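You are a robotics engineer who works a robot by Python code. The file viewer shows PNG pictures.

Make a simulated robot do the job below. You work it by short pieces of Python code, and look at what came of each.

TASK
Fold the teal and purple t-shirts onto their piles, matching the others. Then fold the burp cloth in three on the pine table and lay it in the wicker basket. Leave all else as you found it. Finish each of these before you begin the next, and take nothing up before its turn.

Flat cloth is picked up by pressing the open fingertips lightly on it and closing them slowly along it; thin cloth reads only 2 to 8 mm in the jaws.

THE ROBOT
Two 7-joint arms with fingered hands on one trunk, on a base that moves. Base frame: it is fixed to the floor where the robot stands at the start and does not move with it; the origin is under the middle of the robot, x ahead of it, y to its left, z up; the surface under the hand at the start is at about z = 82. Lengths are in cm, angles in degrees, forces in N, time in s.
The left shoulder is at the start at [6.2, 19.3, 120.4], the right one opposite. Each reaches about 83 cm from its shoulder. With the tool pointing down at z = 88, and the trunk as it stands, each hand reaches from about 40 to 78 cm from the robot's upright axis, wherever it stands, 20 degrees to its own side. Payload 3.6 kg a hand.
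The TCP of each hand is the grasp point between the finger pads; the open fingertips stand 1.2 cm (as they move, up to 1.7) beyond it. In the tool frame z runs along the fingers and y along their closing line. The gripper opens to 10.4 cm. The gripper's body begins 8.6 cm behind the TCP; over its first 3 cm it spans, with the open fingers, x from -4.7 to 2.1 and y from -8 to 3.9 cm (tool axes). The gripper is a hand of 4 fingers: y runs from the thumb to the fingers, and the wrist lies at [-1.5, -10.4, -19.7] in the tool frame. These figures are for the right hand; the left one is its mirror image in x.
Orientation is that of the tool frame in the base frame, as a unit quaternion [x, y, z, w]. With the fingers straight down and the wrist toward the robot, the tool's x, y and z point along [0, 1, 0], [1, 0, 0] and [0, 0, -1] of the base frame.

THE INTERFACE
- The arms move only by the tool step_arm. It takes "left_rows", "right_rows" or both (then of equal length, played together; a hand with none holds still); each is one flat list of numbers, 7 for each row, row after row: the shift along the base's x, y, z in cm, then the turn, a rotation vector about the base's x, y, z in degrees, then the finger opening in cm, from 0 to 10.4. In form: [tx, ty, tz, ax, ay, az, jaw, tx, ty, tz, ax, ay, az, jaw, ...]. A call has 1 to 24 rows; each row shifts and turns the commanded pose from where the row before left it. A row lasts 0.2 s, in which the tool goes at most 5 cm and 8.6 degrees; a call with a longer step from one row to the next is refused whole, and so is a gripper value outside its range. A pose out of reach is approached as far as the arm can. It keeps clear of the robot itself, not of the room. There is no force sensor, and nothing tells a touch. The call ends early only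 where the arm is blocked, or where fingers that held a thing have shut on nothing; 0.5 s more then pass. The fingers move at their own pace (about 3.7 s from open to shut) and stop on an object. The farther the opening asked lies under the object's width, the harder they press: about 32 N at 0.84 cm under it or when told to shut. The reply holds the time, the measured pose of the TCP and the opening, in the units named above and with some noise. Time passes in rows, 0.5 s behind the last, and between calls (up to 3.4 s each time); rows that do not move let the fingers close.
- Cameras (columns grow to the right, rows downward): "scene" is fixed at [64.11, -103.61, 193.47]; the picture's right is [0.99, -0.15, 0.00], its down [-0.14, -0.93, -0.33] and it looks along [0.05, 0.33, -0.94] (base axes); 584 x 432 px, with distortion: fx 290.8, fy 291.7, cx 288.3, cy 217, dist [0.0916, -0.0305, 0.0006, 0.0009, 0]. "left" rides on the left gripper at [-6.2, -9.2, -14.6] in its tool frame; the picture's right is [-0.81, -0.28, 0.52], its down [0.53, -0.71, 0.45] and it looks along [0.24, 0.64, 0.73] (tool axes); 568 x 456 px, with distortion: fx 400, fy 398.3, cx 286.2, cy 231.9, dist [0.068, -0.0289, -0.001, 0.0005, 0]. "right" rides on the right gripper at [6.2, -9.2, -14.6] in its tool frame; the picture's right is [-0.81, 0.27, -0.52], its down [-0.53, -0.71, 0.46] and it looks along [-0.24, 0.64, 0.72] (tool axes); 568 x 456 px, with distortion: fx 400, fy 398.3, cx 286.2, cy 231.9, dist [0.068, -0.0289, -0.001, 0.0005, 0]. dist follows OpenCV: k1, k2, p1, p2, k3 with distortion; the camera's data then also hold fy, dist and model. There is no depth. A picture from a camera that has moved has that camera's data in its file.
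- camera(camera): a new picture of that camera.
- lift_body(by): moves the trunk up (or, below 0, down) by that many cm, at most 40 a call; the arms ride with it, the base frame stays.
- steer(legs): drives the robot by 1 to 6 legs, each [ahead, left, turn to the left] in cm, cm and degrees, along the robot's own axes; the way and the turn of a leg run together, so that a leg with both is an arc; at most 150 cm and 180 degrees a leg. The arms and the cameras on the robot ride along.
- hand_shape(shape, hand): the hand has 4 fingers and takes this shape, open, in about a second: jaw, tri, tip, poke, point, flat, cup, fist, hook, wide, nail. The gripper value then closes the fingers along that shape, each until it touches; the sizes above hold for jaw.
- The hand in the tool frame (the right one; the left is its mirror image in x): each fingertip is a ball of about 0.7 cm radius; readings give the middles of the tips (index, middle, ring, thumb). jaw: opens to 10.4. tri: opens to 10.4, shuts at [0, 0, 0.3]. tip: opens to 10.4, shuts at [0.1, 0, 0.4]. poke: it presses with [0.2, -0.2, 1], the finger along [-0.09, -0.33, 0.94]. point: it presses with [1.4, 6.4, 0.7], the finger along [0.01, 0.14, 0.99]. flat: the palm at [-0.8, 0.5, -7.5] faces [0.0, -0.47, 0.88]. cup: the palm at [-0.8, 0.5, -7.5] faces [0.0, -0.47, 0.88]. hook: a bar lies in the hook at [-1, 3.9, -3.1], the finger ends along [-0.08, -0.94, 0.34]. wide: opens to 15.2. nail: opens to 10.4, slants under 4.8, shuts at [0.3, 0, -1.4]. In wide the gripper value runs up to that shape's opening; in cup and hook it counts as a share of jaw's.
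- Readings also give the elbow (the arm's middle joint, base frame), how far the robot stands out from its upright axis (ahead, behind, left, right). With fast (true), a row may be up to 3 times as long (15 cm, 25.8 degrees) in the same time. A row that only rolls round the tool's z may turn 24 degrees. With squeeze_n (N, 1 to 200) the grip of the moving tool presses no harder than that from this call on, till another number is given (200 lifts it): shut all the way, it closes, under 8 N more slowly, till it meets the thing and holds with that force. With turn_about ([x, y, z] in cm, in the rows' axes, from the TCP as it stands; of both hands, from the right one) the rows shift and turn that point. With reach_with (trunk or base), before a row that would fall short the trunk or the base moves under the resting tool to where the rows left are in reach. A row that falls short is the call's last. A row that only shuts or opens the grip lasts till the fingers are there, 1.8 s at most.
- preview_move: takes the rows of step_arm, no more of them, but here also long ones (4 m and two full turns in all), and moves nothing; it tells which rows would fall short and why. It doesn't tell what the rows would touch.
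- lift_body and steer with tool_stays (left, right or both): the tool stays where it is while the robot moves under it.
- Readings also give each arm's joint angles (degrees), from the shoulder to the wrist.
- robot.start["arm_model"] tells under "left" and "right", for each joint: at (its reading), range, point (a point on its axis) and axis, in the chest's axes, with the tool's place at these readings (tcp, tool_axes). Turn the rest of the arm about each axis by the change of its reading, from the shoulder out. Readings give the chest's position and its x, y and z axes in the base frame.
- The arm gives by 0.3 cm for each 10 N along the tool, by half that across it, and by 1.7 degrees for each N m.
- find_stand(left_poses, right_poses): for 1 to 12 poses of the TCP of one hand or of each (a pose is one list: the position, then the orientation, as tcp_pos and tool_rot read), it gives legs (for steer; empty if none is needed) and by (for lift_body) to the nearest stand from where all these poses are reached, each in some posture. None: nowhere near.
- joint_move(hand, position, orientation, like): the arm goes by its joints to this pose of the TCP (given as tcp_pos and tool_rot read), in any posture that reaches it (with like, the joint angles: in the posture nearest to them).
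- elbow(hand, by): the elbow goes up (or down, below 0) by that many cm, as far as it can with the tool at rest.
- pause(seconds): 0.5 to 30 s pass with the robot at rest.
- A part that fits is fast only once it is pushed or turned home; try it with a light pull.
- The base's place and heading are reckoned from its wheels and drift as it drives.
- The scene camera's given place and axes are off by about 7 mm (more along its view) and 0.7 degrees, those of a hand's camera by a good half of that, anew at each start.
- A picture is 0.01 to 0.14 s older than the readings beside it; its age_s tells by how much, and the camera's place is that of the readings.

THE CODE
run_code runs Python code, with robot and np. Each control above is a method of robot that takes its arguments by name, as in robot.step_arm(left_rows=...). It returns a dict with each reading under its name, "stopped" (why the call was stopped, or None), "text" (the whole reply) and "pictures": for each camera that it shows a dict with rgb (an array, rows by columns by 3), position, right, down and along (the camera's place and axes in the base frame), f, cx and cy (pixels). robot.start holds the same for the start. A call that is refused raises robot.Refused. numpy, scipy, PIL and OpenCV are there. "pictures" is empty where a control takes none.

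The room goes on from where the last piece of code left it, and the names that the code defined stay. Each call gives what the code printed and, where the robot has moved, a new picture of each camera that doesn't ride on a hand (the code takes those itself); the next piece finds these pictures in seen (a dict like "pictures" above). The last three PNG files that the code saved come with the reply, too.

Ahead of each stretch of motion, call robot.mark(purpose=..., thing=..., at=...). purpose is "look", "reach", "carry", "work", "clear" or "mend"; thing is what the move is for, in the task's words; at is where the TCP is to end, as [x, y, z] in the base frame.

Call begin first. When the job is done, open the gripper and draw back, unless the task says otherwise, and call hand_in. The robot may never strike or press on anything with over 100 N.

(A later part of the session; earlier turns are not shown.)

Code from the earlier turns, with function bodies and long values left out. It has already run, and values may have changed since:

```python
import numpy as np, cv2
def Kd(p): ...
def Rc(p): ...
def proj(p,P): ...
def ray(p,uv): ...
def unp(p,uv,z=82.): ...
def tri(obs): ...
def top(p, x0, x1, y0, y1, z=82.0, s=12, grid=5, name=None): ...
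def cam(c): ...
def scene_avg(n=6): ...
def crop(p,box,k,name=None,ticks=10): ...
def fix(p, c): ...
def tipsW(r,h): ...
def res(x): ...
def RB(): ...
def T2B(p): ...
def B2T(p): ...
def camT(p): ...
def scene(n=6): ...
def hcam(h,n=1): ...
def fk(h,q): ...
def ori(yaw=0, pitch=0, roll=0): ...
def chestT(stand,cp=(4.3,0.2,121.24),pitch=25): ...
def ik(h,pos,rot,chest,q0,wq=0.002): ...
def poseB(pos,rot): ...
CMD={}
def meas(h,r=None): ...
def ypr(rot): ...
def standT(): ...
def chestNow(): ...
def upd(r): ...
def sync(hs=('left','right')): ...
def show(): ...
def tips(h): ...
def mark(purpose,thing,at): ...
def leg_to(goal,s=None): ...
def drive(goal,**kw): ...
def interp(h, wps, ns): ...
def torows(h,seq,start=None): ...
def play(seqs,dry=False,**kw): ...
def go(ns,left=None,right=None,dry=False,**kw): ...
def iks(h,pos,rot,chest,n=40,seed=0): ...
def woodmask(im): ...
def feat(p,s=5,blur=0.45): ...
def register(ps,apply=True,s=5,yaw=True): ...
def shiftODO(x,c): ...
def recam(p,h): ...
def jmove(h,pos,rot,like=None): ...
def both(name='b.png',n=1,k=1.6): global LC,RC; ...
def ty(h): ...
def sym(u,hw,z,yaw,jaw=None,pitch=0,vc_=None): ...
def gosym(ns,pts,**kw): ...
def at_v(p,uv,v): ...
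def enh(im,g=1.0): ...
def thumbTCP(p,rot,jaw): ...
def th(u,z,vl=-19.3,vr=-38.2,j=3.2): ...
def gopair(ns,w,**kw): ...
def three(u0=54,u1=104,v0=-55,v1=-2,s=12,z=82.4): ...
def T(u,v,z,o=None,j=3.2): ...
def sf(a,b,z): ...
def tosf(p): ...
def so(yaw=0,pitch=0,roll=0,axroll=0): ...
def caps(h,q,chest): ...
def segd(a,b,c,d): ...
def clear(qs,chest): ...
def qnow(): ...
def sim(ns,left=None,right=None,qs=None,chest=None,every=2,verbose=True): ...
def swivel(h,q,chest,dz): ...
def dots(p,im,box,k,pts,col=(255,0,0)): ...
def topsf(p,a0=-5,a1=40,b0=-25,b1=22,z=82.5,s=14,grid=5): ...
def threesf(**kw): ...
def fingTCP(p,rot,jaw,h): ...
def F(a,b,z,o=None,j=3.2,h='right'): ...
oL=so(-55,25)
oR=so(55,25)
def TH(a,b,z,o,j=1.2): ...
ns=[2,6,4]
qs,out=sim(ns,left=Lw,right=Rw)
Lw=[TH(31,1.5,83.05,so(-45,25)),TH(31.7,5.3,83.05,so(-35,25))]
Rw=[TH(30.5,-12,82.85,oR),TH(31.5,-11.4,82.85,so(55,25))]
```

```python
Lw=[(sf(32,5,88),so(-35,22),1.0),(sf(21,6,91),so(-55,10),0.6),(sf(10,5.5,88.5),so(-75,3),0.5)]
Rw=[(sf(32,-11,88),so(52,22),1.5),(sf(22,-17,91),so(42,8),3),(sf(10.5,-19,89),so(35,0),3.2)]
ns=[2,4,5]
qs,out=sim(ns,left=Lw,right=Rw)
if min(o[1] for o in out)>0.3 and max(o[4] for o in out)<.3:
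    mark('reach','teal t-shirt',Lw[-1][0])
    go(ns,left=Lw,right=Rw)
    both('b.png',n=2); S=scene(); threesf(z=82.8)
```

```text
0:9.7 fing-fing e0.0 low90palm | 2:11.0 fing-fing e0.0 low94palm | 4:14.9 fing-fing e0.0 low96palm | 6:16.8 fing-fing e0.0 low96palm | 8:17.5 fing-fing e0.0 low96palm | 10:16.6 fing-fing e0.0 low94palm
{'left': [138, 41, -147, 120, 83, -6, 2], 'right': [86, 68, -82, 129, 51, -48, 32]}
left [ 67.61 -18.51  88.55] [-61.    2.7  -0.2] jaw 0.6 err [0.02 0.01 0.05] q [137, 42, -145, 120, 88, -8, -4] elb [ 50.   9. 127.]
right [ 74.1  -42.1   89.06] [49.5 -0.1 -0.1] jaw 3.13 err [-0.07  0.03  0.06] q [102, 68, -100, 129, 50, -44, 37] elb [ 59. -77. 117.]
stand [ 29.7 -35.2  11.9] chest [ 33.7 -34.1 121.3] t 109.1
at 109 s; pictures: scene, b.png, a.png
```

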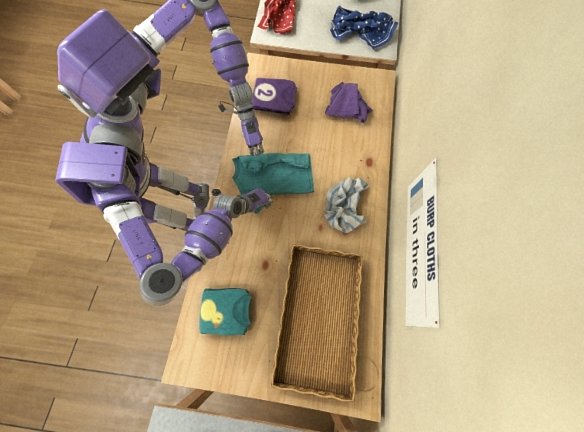

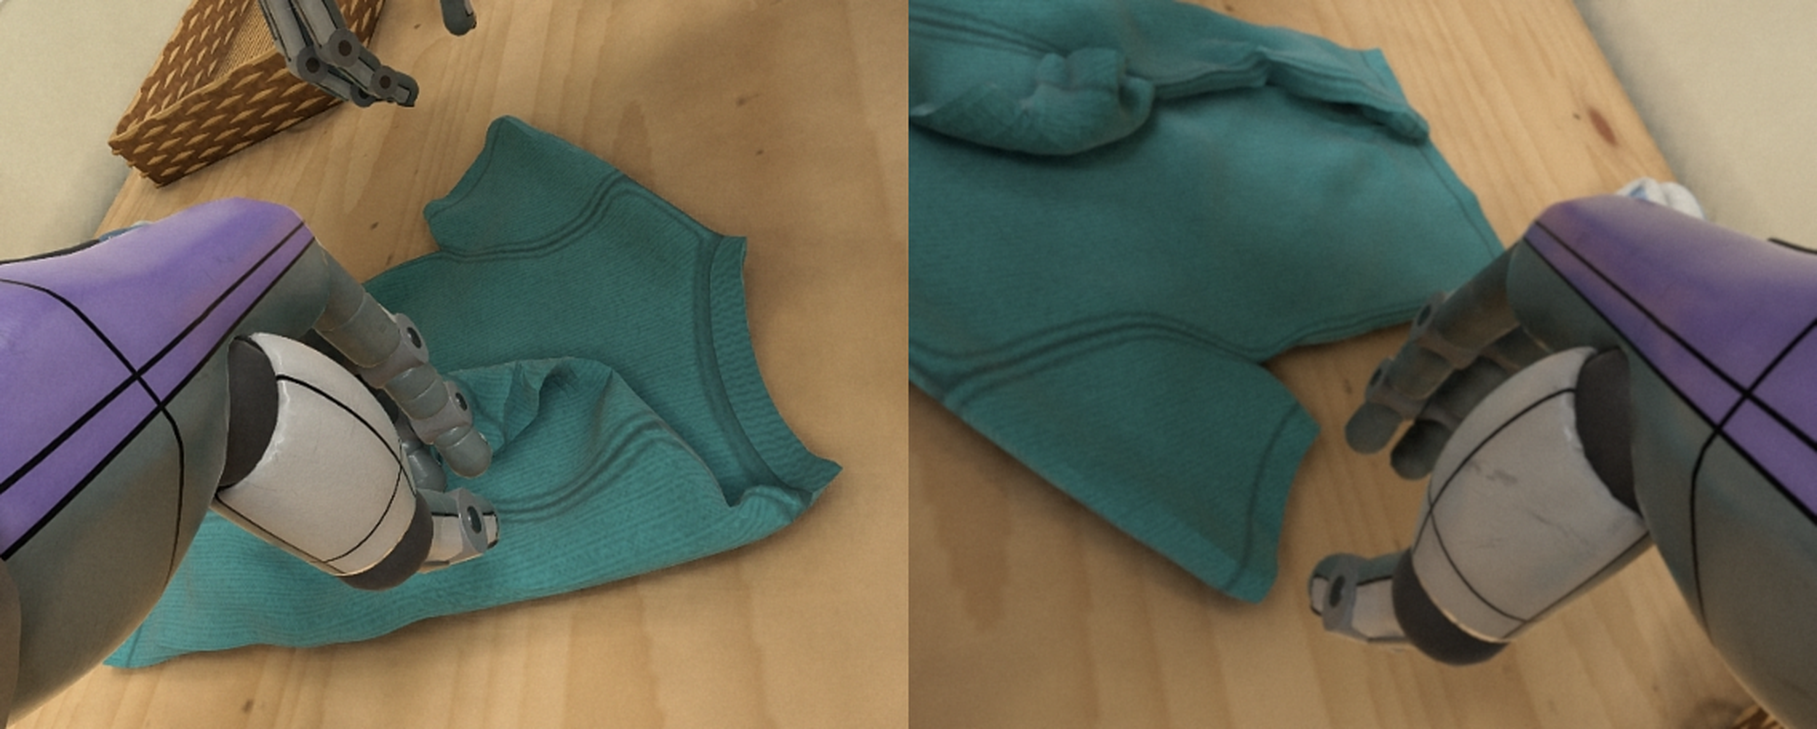

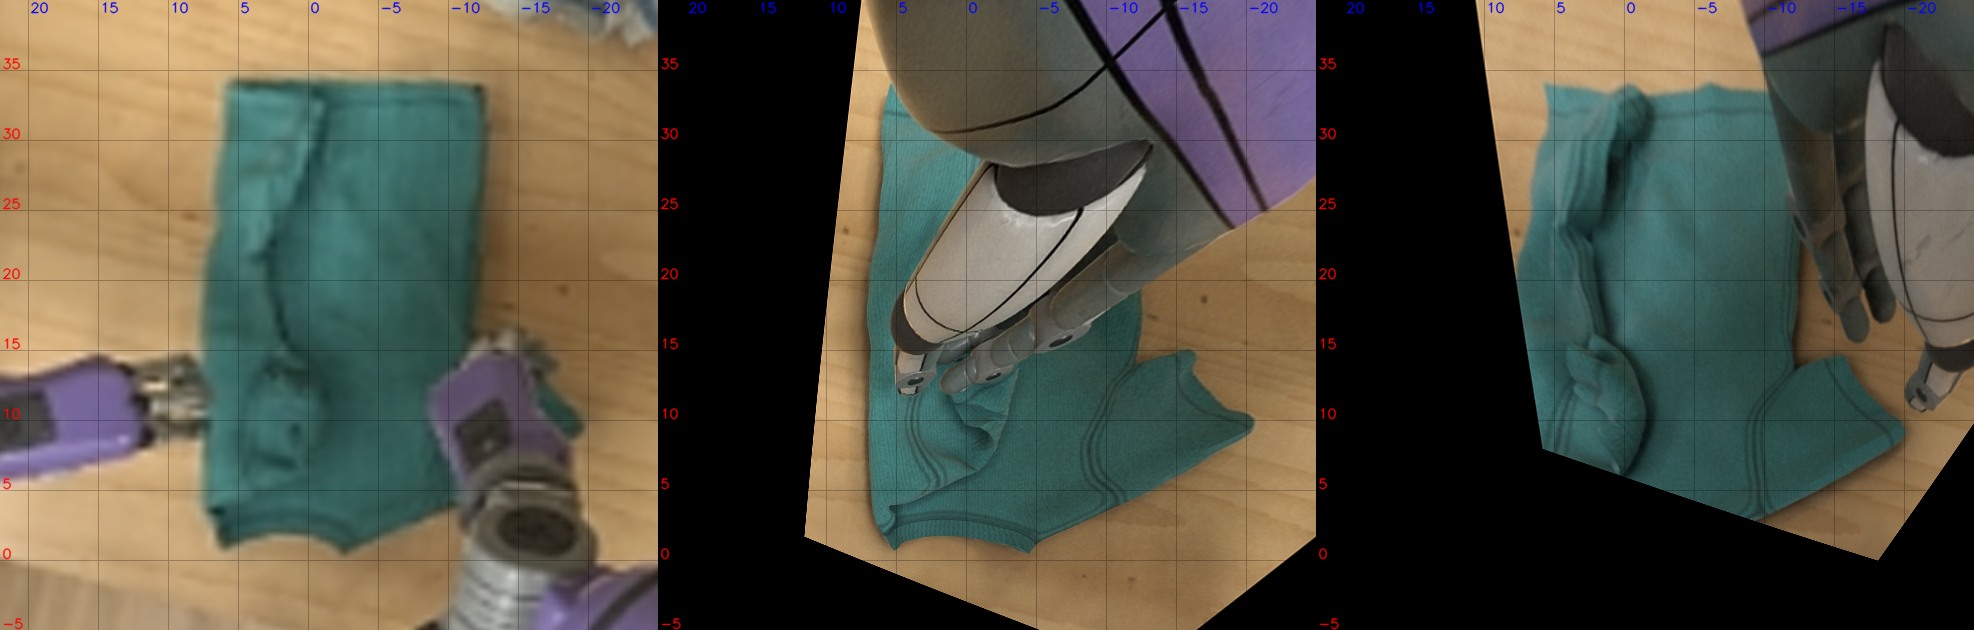

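```python
def spread(a,b,z,yaw,j,dh=0.4):
    o=so(yaw,np.degrees(np.arctan2(dh,j+1.35))); return (thumbTCP(sf(a,b,z),o,j),o,j)
Lw=[spread(9.6,5.4,85,-80,0.6),spread(9.6,5.4,83.05,-80,0.6)]+[spread(9.6,5.4,83.05,-80,j) for j in(2,4,6,8)]
mark('work','teal t-shirt',Lw[-1][0])
go([2,3,3,4,4,4],left=Lw)
both('b.png',n=2); S=scene(); threesf(z=82.8)
```

```text
left [ 69.09 -22.95  83.6 ] [-66.    2.5  -0.2] jaw 8.16 err [-0.05 -0.01  0.02] q [113, 41, -123, 111, 81, -20, -8] elb [ 52.   8. 118.]
right [ 74.16 -42.08  89.07] [49.5 -0.2 -0.1] jaw 3.13 err [-0.    0.05  0.07] q [103, 68, -102, 129, 50, -44, 38] elb [ 59. -77. 117.]
stand [ 29.7 -35.2  11.9] chest [ 33.8 -34.1 121.3] t 113.6
at 114 s; pictures: scene, b.png, a.png
```

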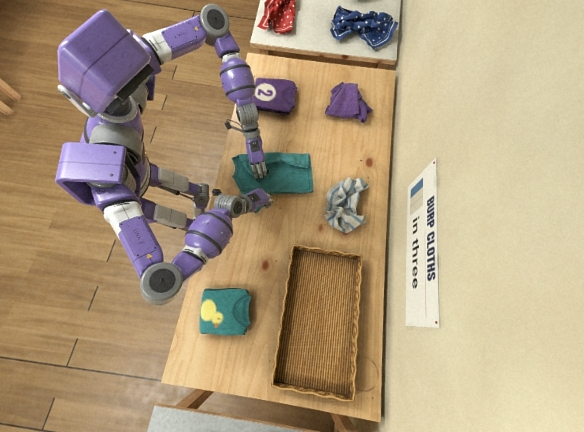

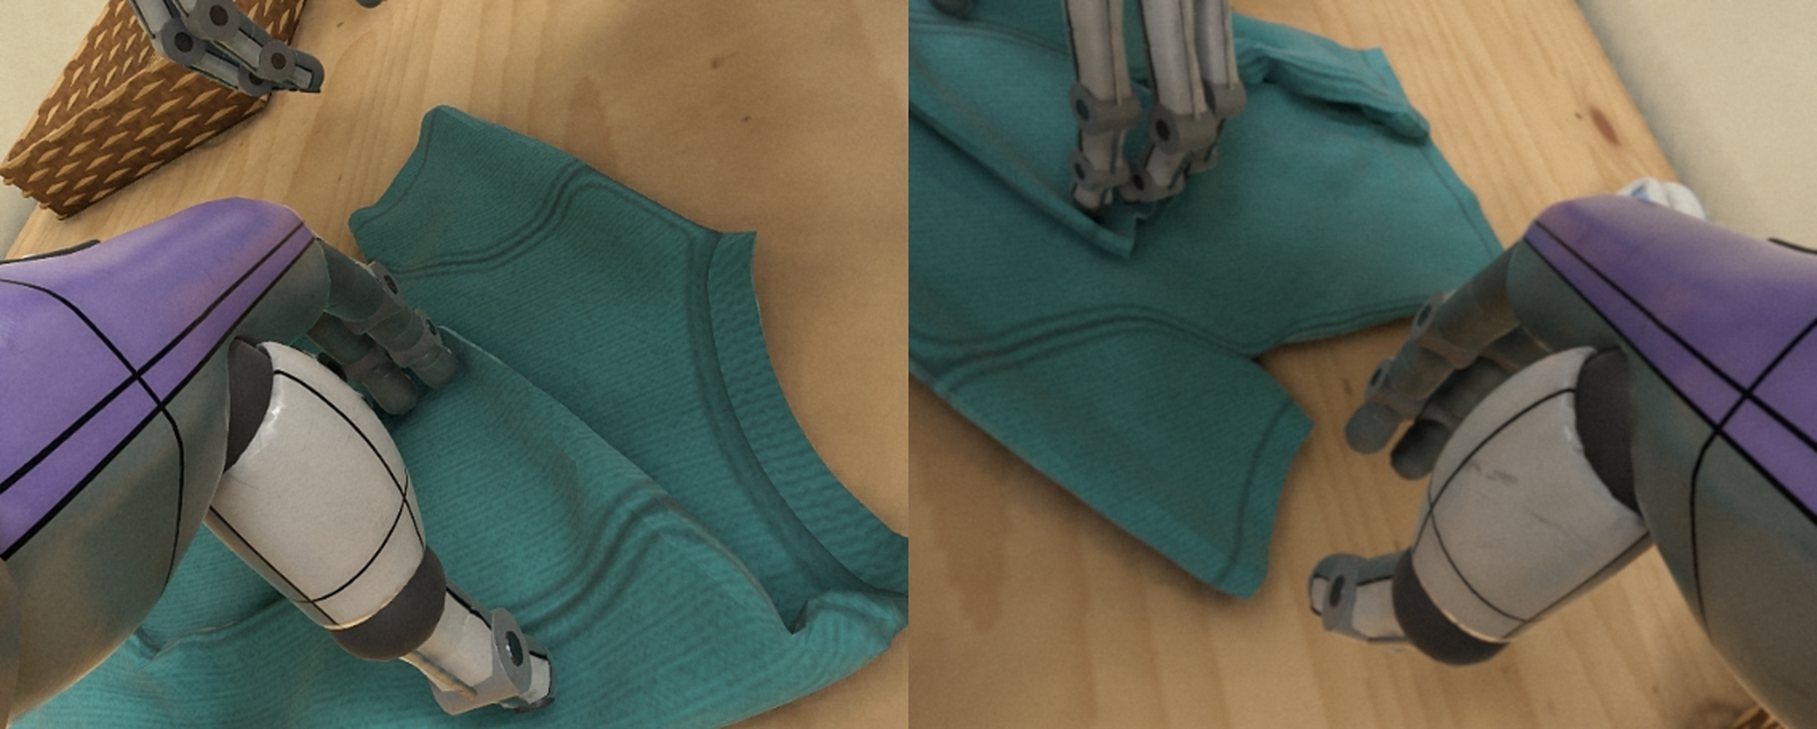

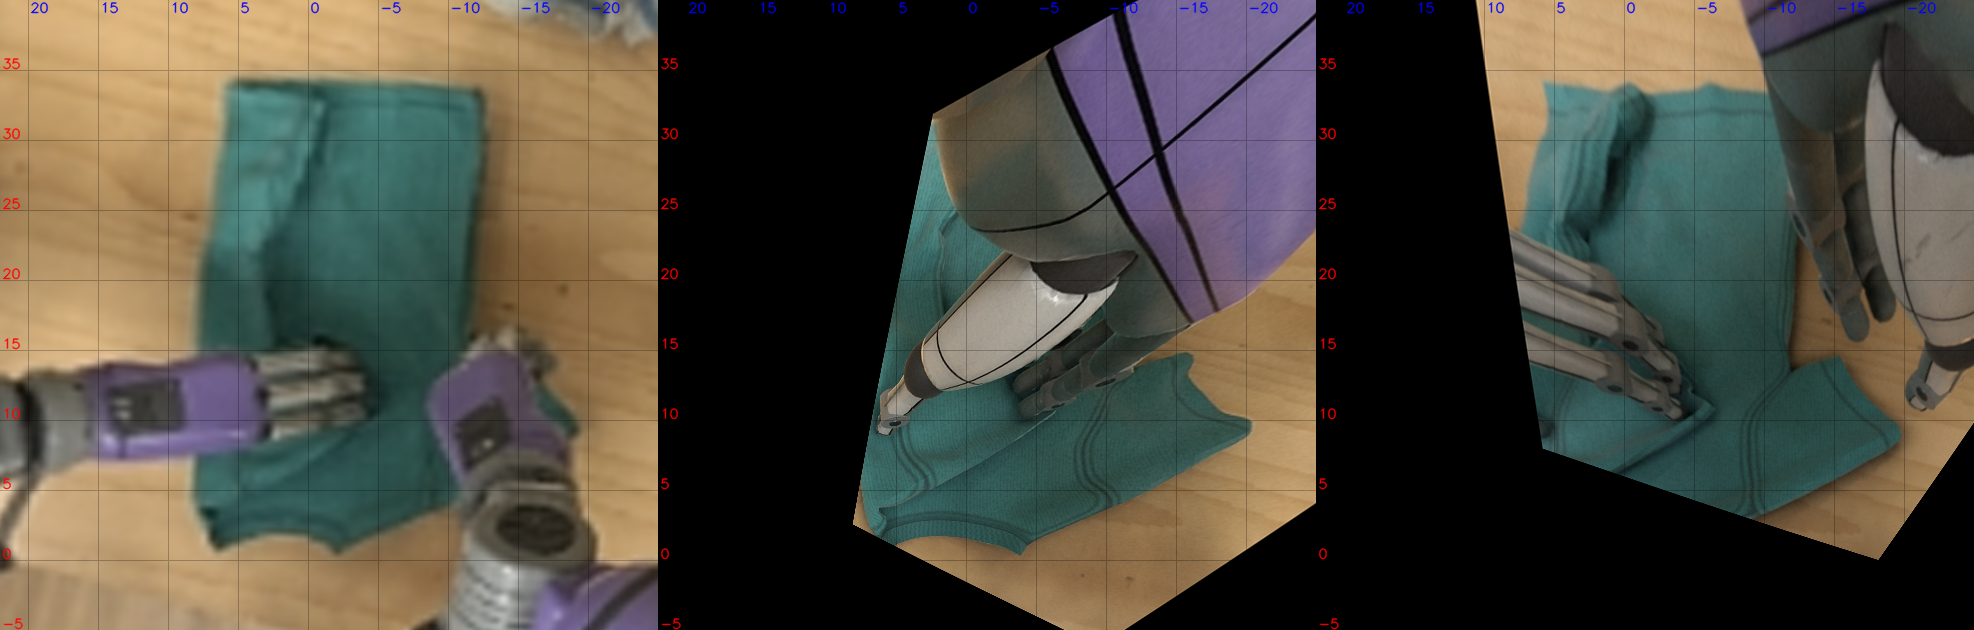

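```python
Lw=[(sf(10.5,0.5,87.5),so(-78,2),8),(sf(22,-4,91),so(-40),5.5),(sf(30,-11.2,87),so(-5),3.3),(sf(30,-11.2,84.5),so(-5),3.3)]
Rw=[(None,),(sf(10.8,-17.5,87),so(38)),(sf(11,-16.7,85),so(38)),(sf(11,-16.7,84.2),so(38))]
ns=[2,6,5,2]
qs,out=sim(ns,left=Lw,right=Rw)
r=go(ns,left=Lw,right=Rw,dry=True)
if min(o[1] for o in out)>0.8 and 'every row' in r['text']:
    mark('reach','teal t-shirt',Lw[-1][0])
    go(ns,left=Lw,right=Rw)
    both('b.png',n=2); S=scene(); threesf(z=82.4)
    for h in CMD: print([tosf(t) for t in tips(h)])
```

```text
0:11.7 fing-fing e0.0 low91palm | 2:11.0 fing-fing e0.0 low94palm | 4:9.9 fing-fing e0.0 low94palm | 6:10.1 fing-fing e0.0 low93palm | 8:10.4 thumb-fing e0.0 low92palm | 10:6.6 cam-fing e0.0 low91palm | 12:6.0 cam-palm e0.0 low90palm | 14:4.8 cam-fing e0.0 low90palm
{'left': [103, 2, -104, 65, 47, -59, 79], 'right': [97, 62, -103, 123, 42, -40, 40]}
left rows 15 max step 2.9 7.0
right rows 15 max step 0.55 0.5
every row is in reach
left fingertips at the last pose, as now bent (base frame): [[83.5, -55.5, 84.1], [83.6, -53.8, 84.1], [83.9, -52.1, 84.5], [73.7, -53.6, 84.2]]
right fingertips at the last pose, as now bent (base frame): [[61.1, -57.1, 83.8], [62.2, -58.4, 83.8], [63.2, -59.7, 84.2], [57.8, -60.4, 83.9]]
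left [ 91.12 -29.76  84.53] [ 9.3 -0.2 -0.2] jaw 3.34 err [ 0.   -0.04  0.03] q [104, 2, -106, 65, 48, -58, 79] elb [ 62. -10. 114.]
right [ 74.08 -39.74  84.21] [52.3 -0.2 -0.2] jaw 3.13 err [0.   0.03 0.01] q [96, 62, -102, 123, 42, -40, 40] elb [ 61. -75. 114.]
stand [ 29.7 -35.2  11.9] chest [ 33.8 -34.1 121.2] t 117.1
[array([ 32.3, -12.1]), array([ 32.5, -10.4]), array([32.6, -8.8]), array([ 27.6, -11. ])]
[array([ 12.4, -14.8]), array([ 13.5, -16.2]), array([ 14.6, -17.3]), array([  9.2, -18.2])]
at 117 s; pictures: scene, b.png, a.png
```

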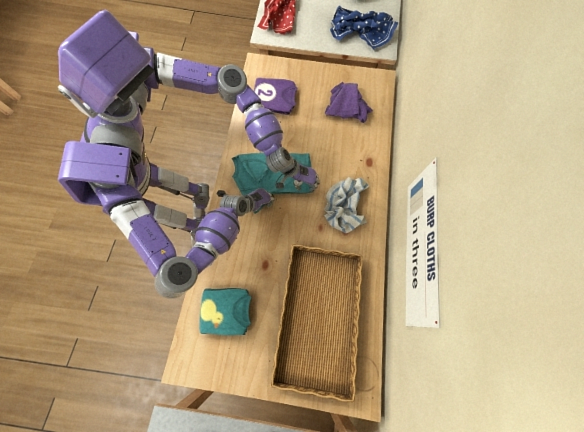

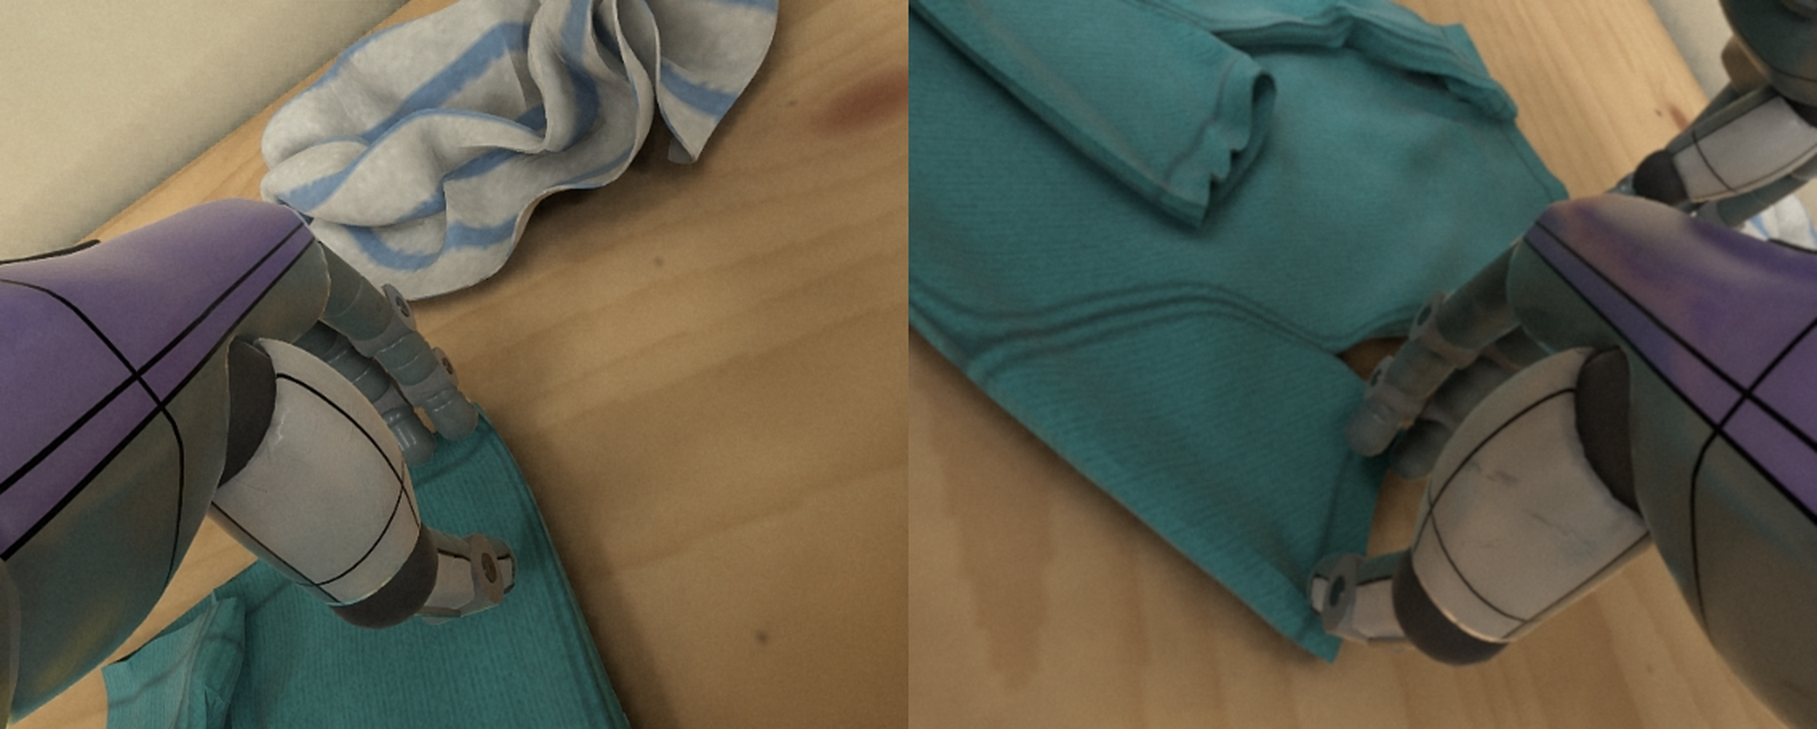

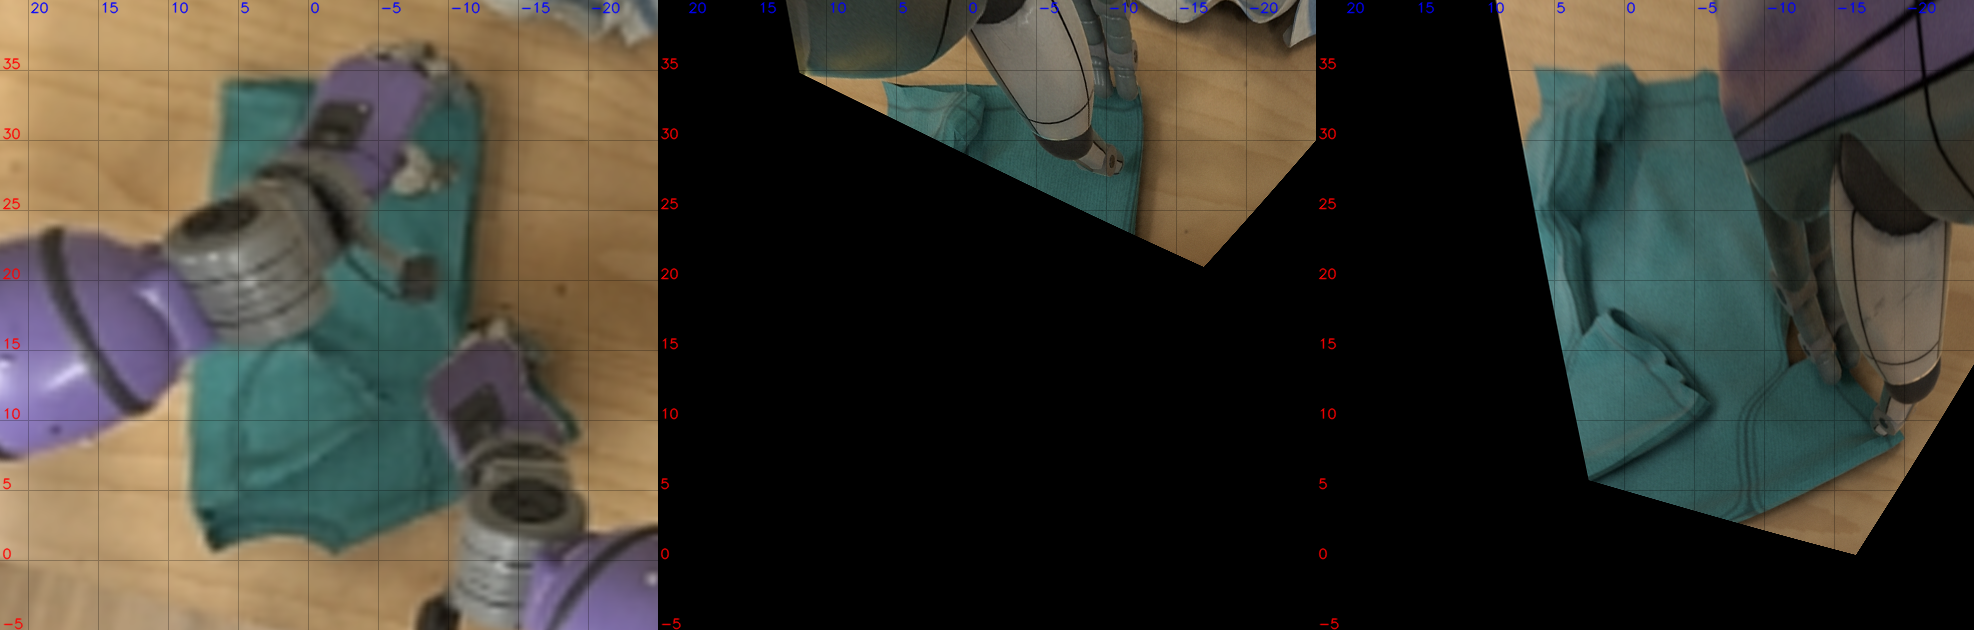

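```python
pL=(30,-11.75); pR=(11,-16.6)
go([3,8,3],left=[(sf(*pL,83.05),None,3.3),(sf(*pL,83.1),None,0),(None,)],right=[(sf(*pR,83.05),None,3.2),(sf(*pR,83.1),None,0),(None,)],squeeze_n=16)
both('c.png')
Rw=[(sf(10.8,-13.5,88.7),so(34,14),0),(sf(10.8,-6.8,90.3),so(22,24,0,-5)),(sf(10.8,-1.3,87),so(8,26,0,-13))]
Lw=[(sf(30.2,-10.8,85.2),so(-4,0,0,-10)),(sf(30.4,-7.7,86.3),so(-2,0,0,-30)),(sf(30.4,-4.0,85.6),so(-1,0,0,-50))]
qs,out=sim([5,5,5],left=Lw,right=Rw)
r=go([5,5,5],left=Lw,right=Rw,dry=True)
```

```text
left [ 91.25 -30.19  83.28] [ 9.3 -0.2 -0.2] jaw 0.62 err [-0.    0.06  0.18] q [103, 1, -106, 62, 47, -57, 79] elb [ 62. -11. 113.]
right [ 74.07 -39.6   83.29] [52.3 -0.2 -0.2] jaw 0.68 err [0.02 0.08 0.19] q [94, 61, -102, 122, 40, -40, 41] elb [ 61. -74. 114.]
stand [ 29.7 -35.2  11.9] chest [ 33.7 -34.  121.2] t 121.1
0:4.3 cam-fing e0.0 low89palm | 2:3.9 cam-fing e0.0 low90palm | 4:4.2 cam-fing e0.0 low90palm | 6:4.9 cam-fing e0.0 low90palm | 8:5.6 cam-fing e0.0 low90palm | 10:6.1 cam-fing e0.0 low89palm | 12:6.8 cam-fing e0.0 low88palm | 14:7.6 cam-fing e0.0 low87palm
{'left': [89, 33, -93, 79, 42, -11, 94], 'right': [72, 23, -94, 125, -17, -99, 74]}
left rows 15 max step 0.84 4.0
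right rows 15 max step 1.53 3.2
every row is in reach
left fingertips at the last pose, as now bent (base frame): [[80.6, -47.9, 85.9], [80.4, -46.7, 84.7], [80.3, -45.5, 83.5], [79.2, -47.2, 85.8]]
right fingertips at the last pose, as now bent (base frame): [[61.1, -42.8, 86.9], [61.1, -44.4, 87.3], [60.8, -46.0, 87.8], [59.7, -43.4, 86.8]]
at 121 s; pictures: scene, c.png
```

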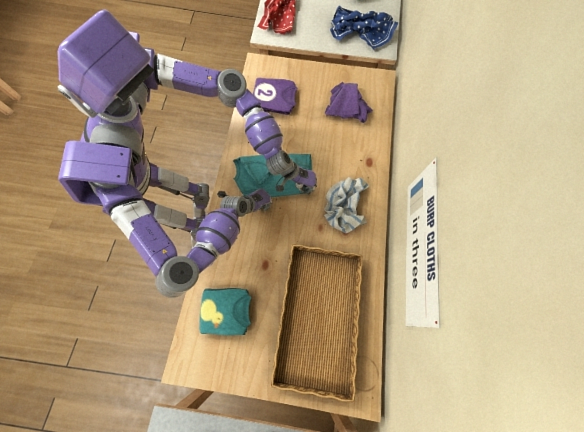

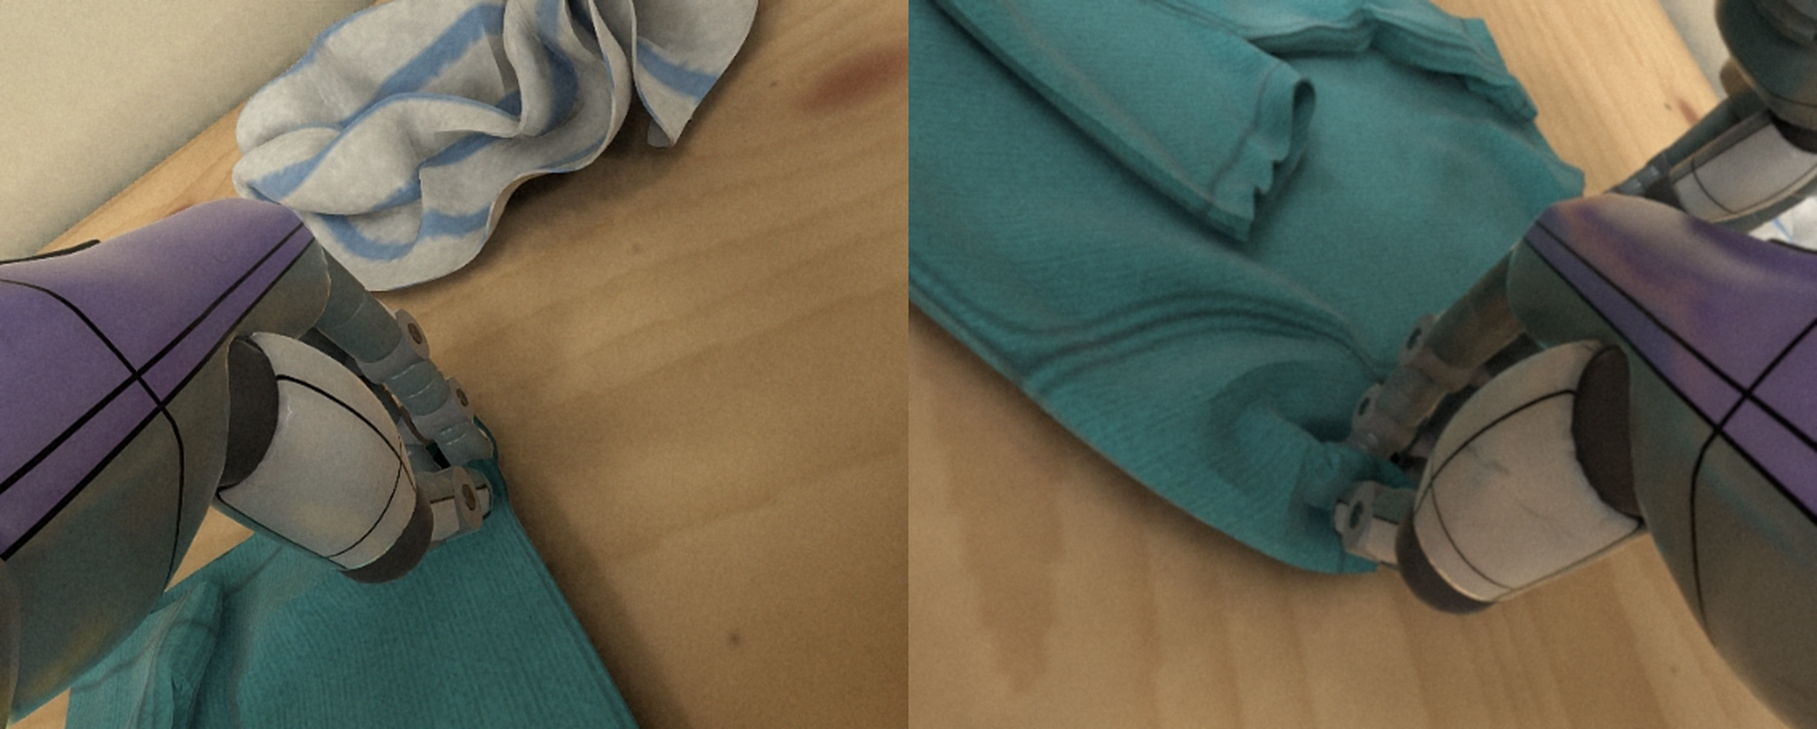

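```python
mark('work','teal t-shirt',Rw[-1][0])
go([5,5,5],left=Lw,right=Rw)
both('b.png',n=2); S=scene(); threesf(z=82.8)
```

```text
left [ 89.7  -22.65  85.64] [ 13.5   0.9 -50.2] jaw 0.43 err [-0.01 -0.    0.04] q [89, 33, -93, 78, 43, -11, 93] elb [ 53.   5. 108.]
right [ 70.06 -24.82  87.08] [ 28.3  23.4 -13.9] jaw 0.45 err [0.01 0.09 0.08] q [72, 23, -94, 125, -17, -99, 74] elb [ 63. -57. 100.]
stand [ 29.7 -35.2  11.9] chest [ 33.8 -34.1 121.3] t 124.6
at 125 s; pictures: scene, b.png, a.png
```

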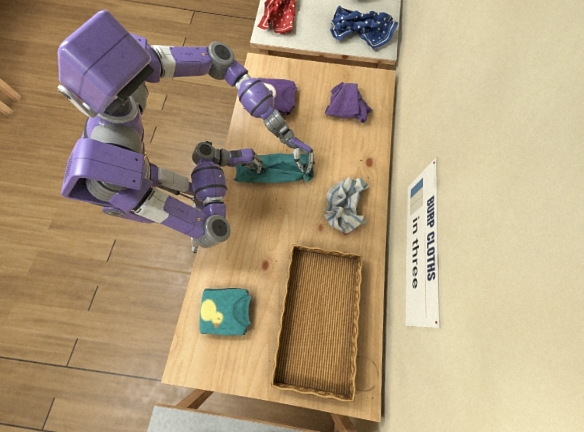

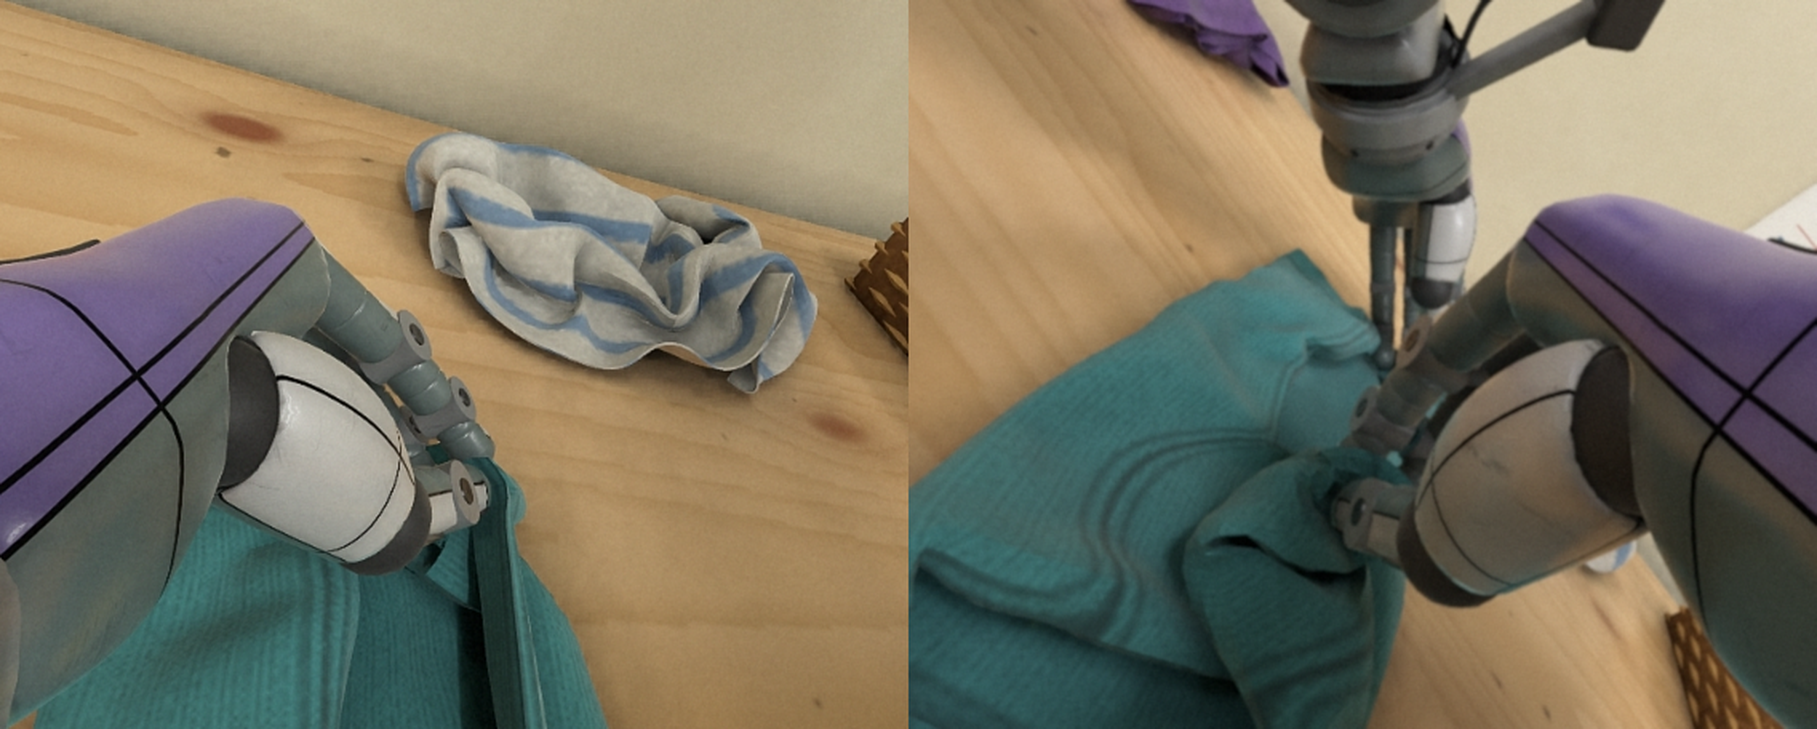

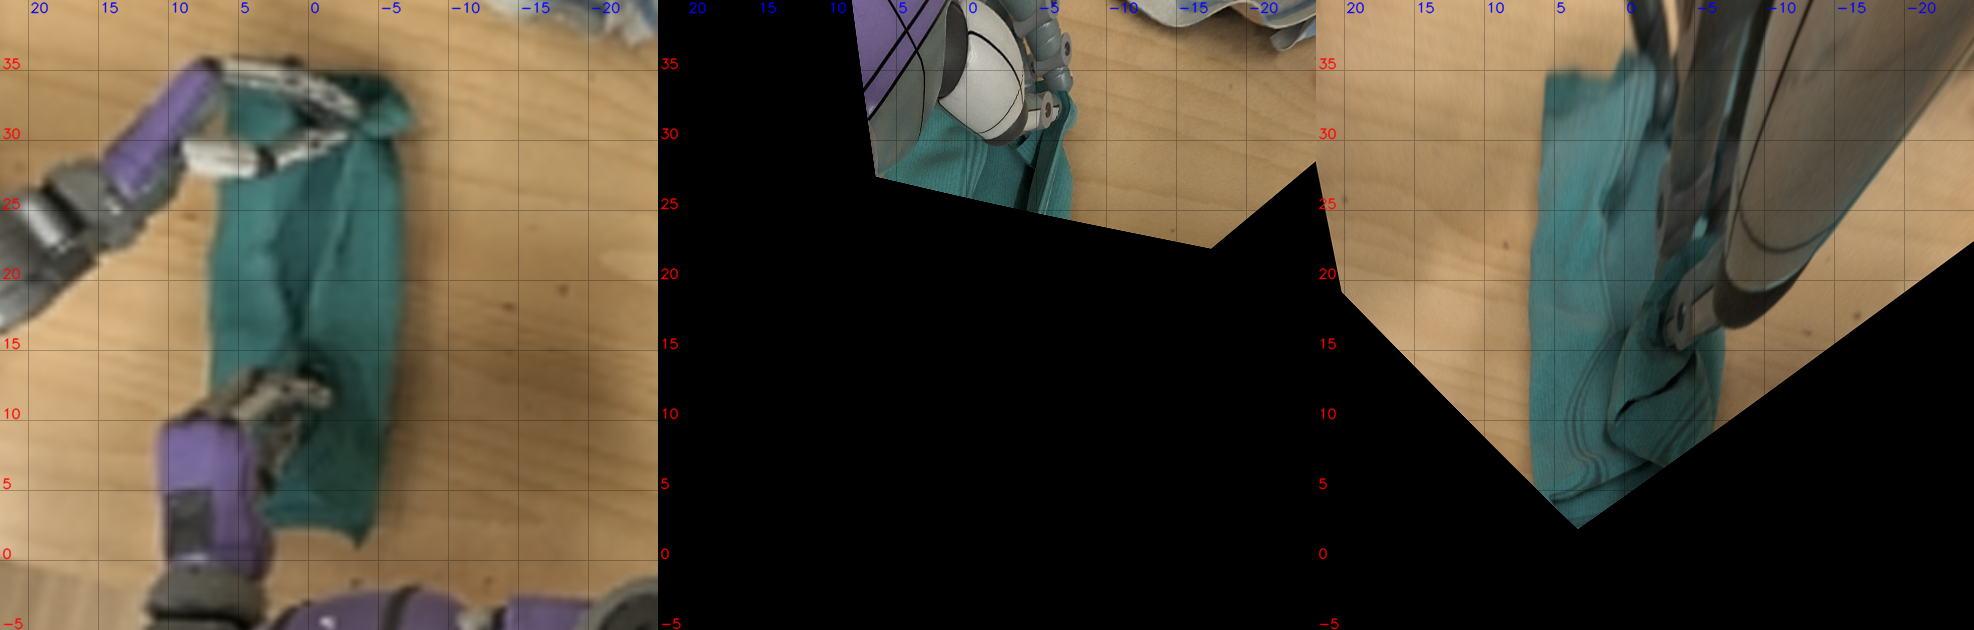

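```python
Rw=[(sf(10.8,0,85.4),so(5,27,0,-16)),(None,None,2.6),(sf(10.3,0.8,89),so(10,22,0,-10),2.6),(sf(11,-6,92),so(45,8),1.0)]
Lw=[(sf(30.6,-3.2,85.3),so(-1,0,0,-58)),(None,None,3.0),(sf(30.6,0,88),so(-1,0,0,-50),3.0),(sf(30,6,92),so(-15,0,0,-15),2)]
ns=[3,5,3,6]
qs,out=sim(ns,left=Lw,right=Rw)
if min(o[1] for o in out)>0.8 and max(o[4] for o in out)<.3 and min(o[5] for o in out)>84:
    mark('clear','teal t-shirt',Rw[-1][0])
    go(ns,left=Lw,right=Rw)
    both('b.png',n=2); S=scene(); threesf(z=82.8)
```

```text
0:8.0 cam-fing e0.0 low86palm | 2:8.4 cam-fing e0.0 low85palm | 4:8.4 cam-fing e0.0 low85palm | 6:8.4 cam-fing e0.0 low85palm | 8:8.4 cam-fing e0.0 low86palm | 10:8.8 cam-fing e0.0 low89palm | 12:8.8 cam-fing e0.0 low92palm | 14:9.2 cam-fing e0.0 low95palm | 16:10.6 cam-fing e0.0 low97palm
{'left': [124, 38, -123, 93, 61, -26, 71], 'right': [87, 51, -81, 130, 42, -54, 39]}
left [ 86.81 -13.01  92.01] [ -0.4   3.7 -14.6] jaw 2.05 err [-0.03  0.05  0.01] q [125, 38, -124, 93, 62, -25, 70] elb [ 54.   7. 123.]
right [ 71.44 -29.39  92.  ] [59.7  8.2 -0.1] jaw 1.31 err [0.02 0.02 0.  ] q [88, 51, -82, 130, 42, -53, 39] elb [ 63. -70. 111.]
stand [ 29.7 -35.2  11.9] chest [ 33.8 -34.  121.2] t 129.4
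at 129 s; pictures: scene, b.png, a.png
```

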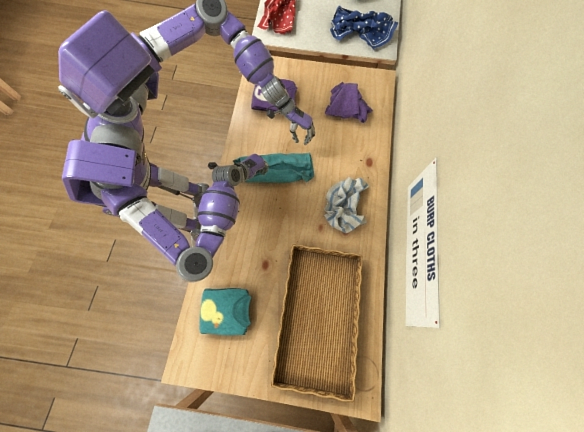

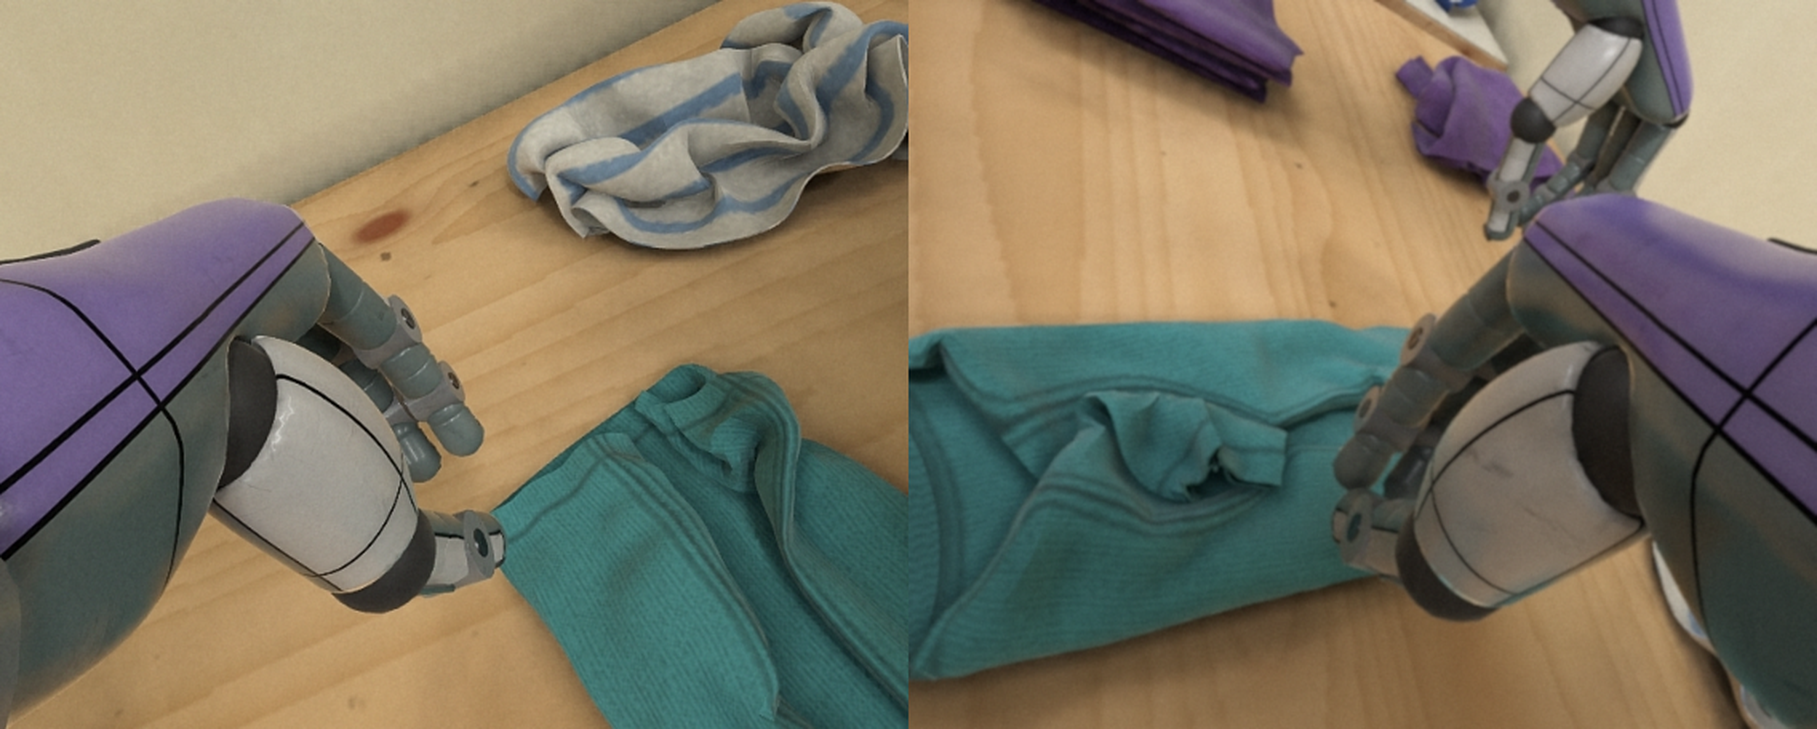

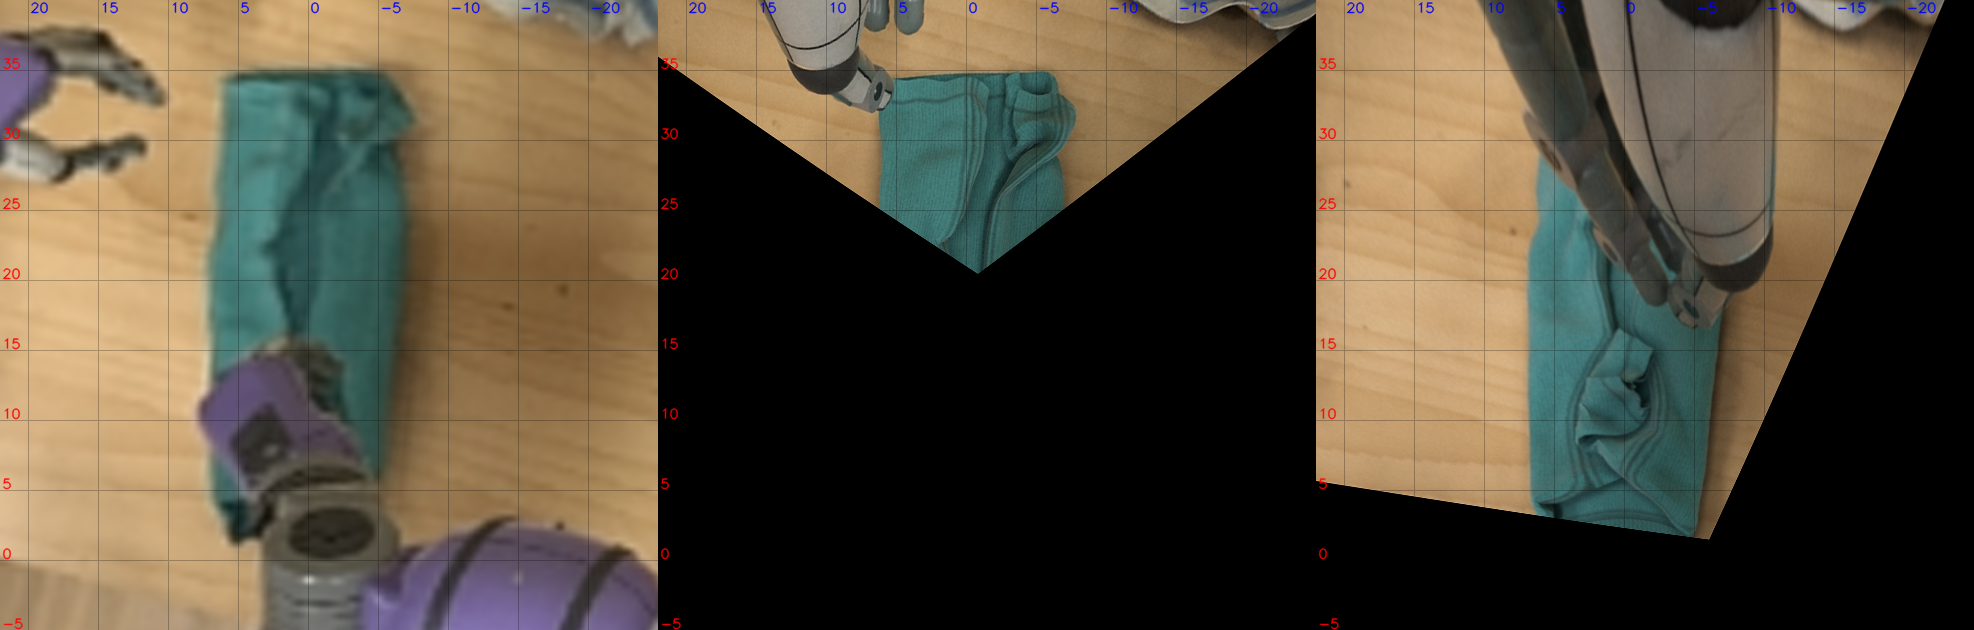

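```python
Rw=[spread(10.2,-4.6,87,80,0.6,0.6),spread(10.2,-4.6,83.15,80,0.6,0.6)]+[spread(10.2,-4.6,83.15,80,j,0.65) for j in(2,4,6,9.2)]
ns=[5,4,3,4,4,6]
qs,out=sim(ns,right=Rw,every=4)
if min(o[1] for o in out)>0.8 and max(o[4] for o in out)<.3:
    mark('work','teal t-shirt',Rw[-1][0])
    go(ns[:2],right=Rw[:2]); go(ns[2:],right=Rw[2:])
    both('b.png',n=2); S=scene(); threesf(z=82.8)
```

```text
1:11.0 cam-fing e0.0 low95palm | 5:13.2 cam-fing e0.0 low91palm | 9:14.8 thumb-fing e0.0 low88palm | 13:13.4 thumb-fing e0.0 low89palm | 17:12.5 thumb-fing e0.0 low89palm | 21:11.7 thumb-fing e0.0 low89palm | 25:11.0 thumb-fing e0.0 low89palm
{'left': [125, 38, -124, 93, 62, -25, 70], 'right': [83, 34, -83, 105, 73, -47, -17]}
left [ 86.83 -13.04  92.08] [ -0.4   3.7 -14.7] jaw 2.0 err [-0.01  0.02  0.08] q [124, 38, -124, 92, 62, -25, 70] elb [ 54.   7. 123.]
right [ 70.33 -27.39  83.98] [94.6 17.2 -0.1] jaw 0.6 err [0.1  0.06 0.24] q [88, 47, -96, 106, 103, -24, -47] elb [ 64. -69. 110.]
stand [ 29.7 -35.2  11.9] chest [ 33.7 -34.1 121.3] t 131.7
left [ 86.84 -13.04  92.09] [ -0.4   3.7 -14.7] jaw 2.0 err [-0.    0.03  0.09] q [125, 38, -124, 93, 62, -25, 70] elb [ 54.   7. 123.]
right [ 69.94 -22.97  83.89] [94.5  3.5  0. ] jaw 9.44 err [0.05 0.08 0.09] q [100, 33, -104, 104, 80, -32, -12] elb [ 68. -62. 112.]
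stand [ 29.7 -35.2  11.9] chest [ 33.7 -34.1 121.3] t 135.6
at 136 s; pictures: scene, b.png, a.png
```

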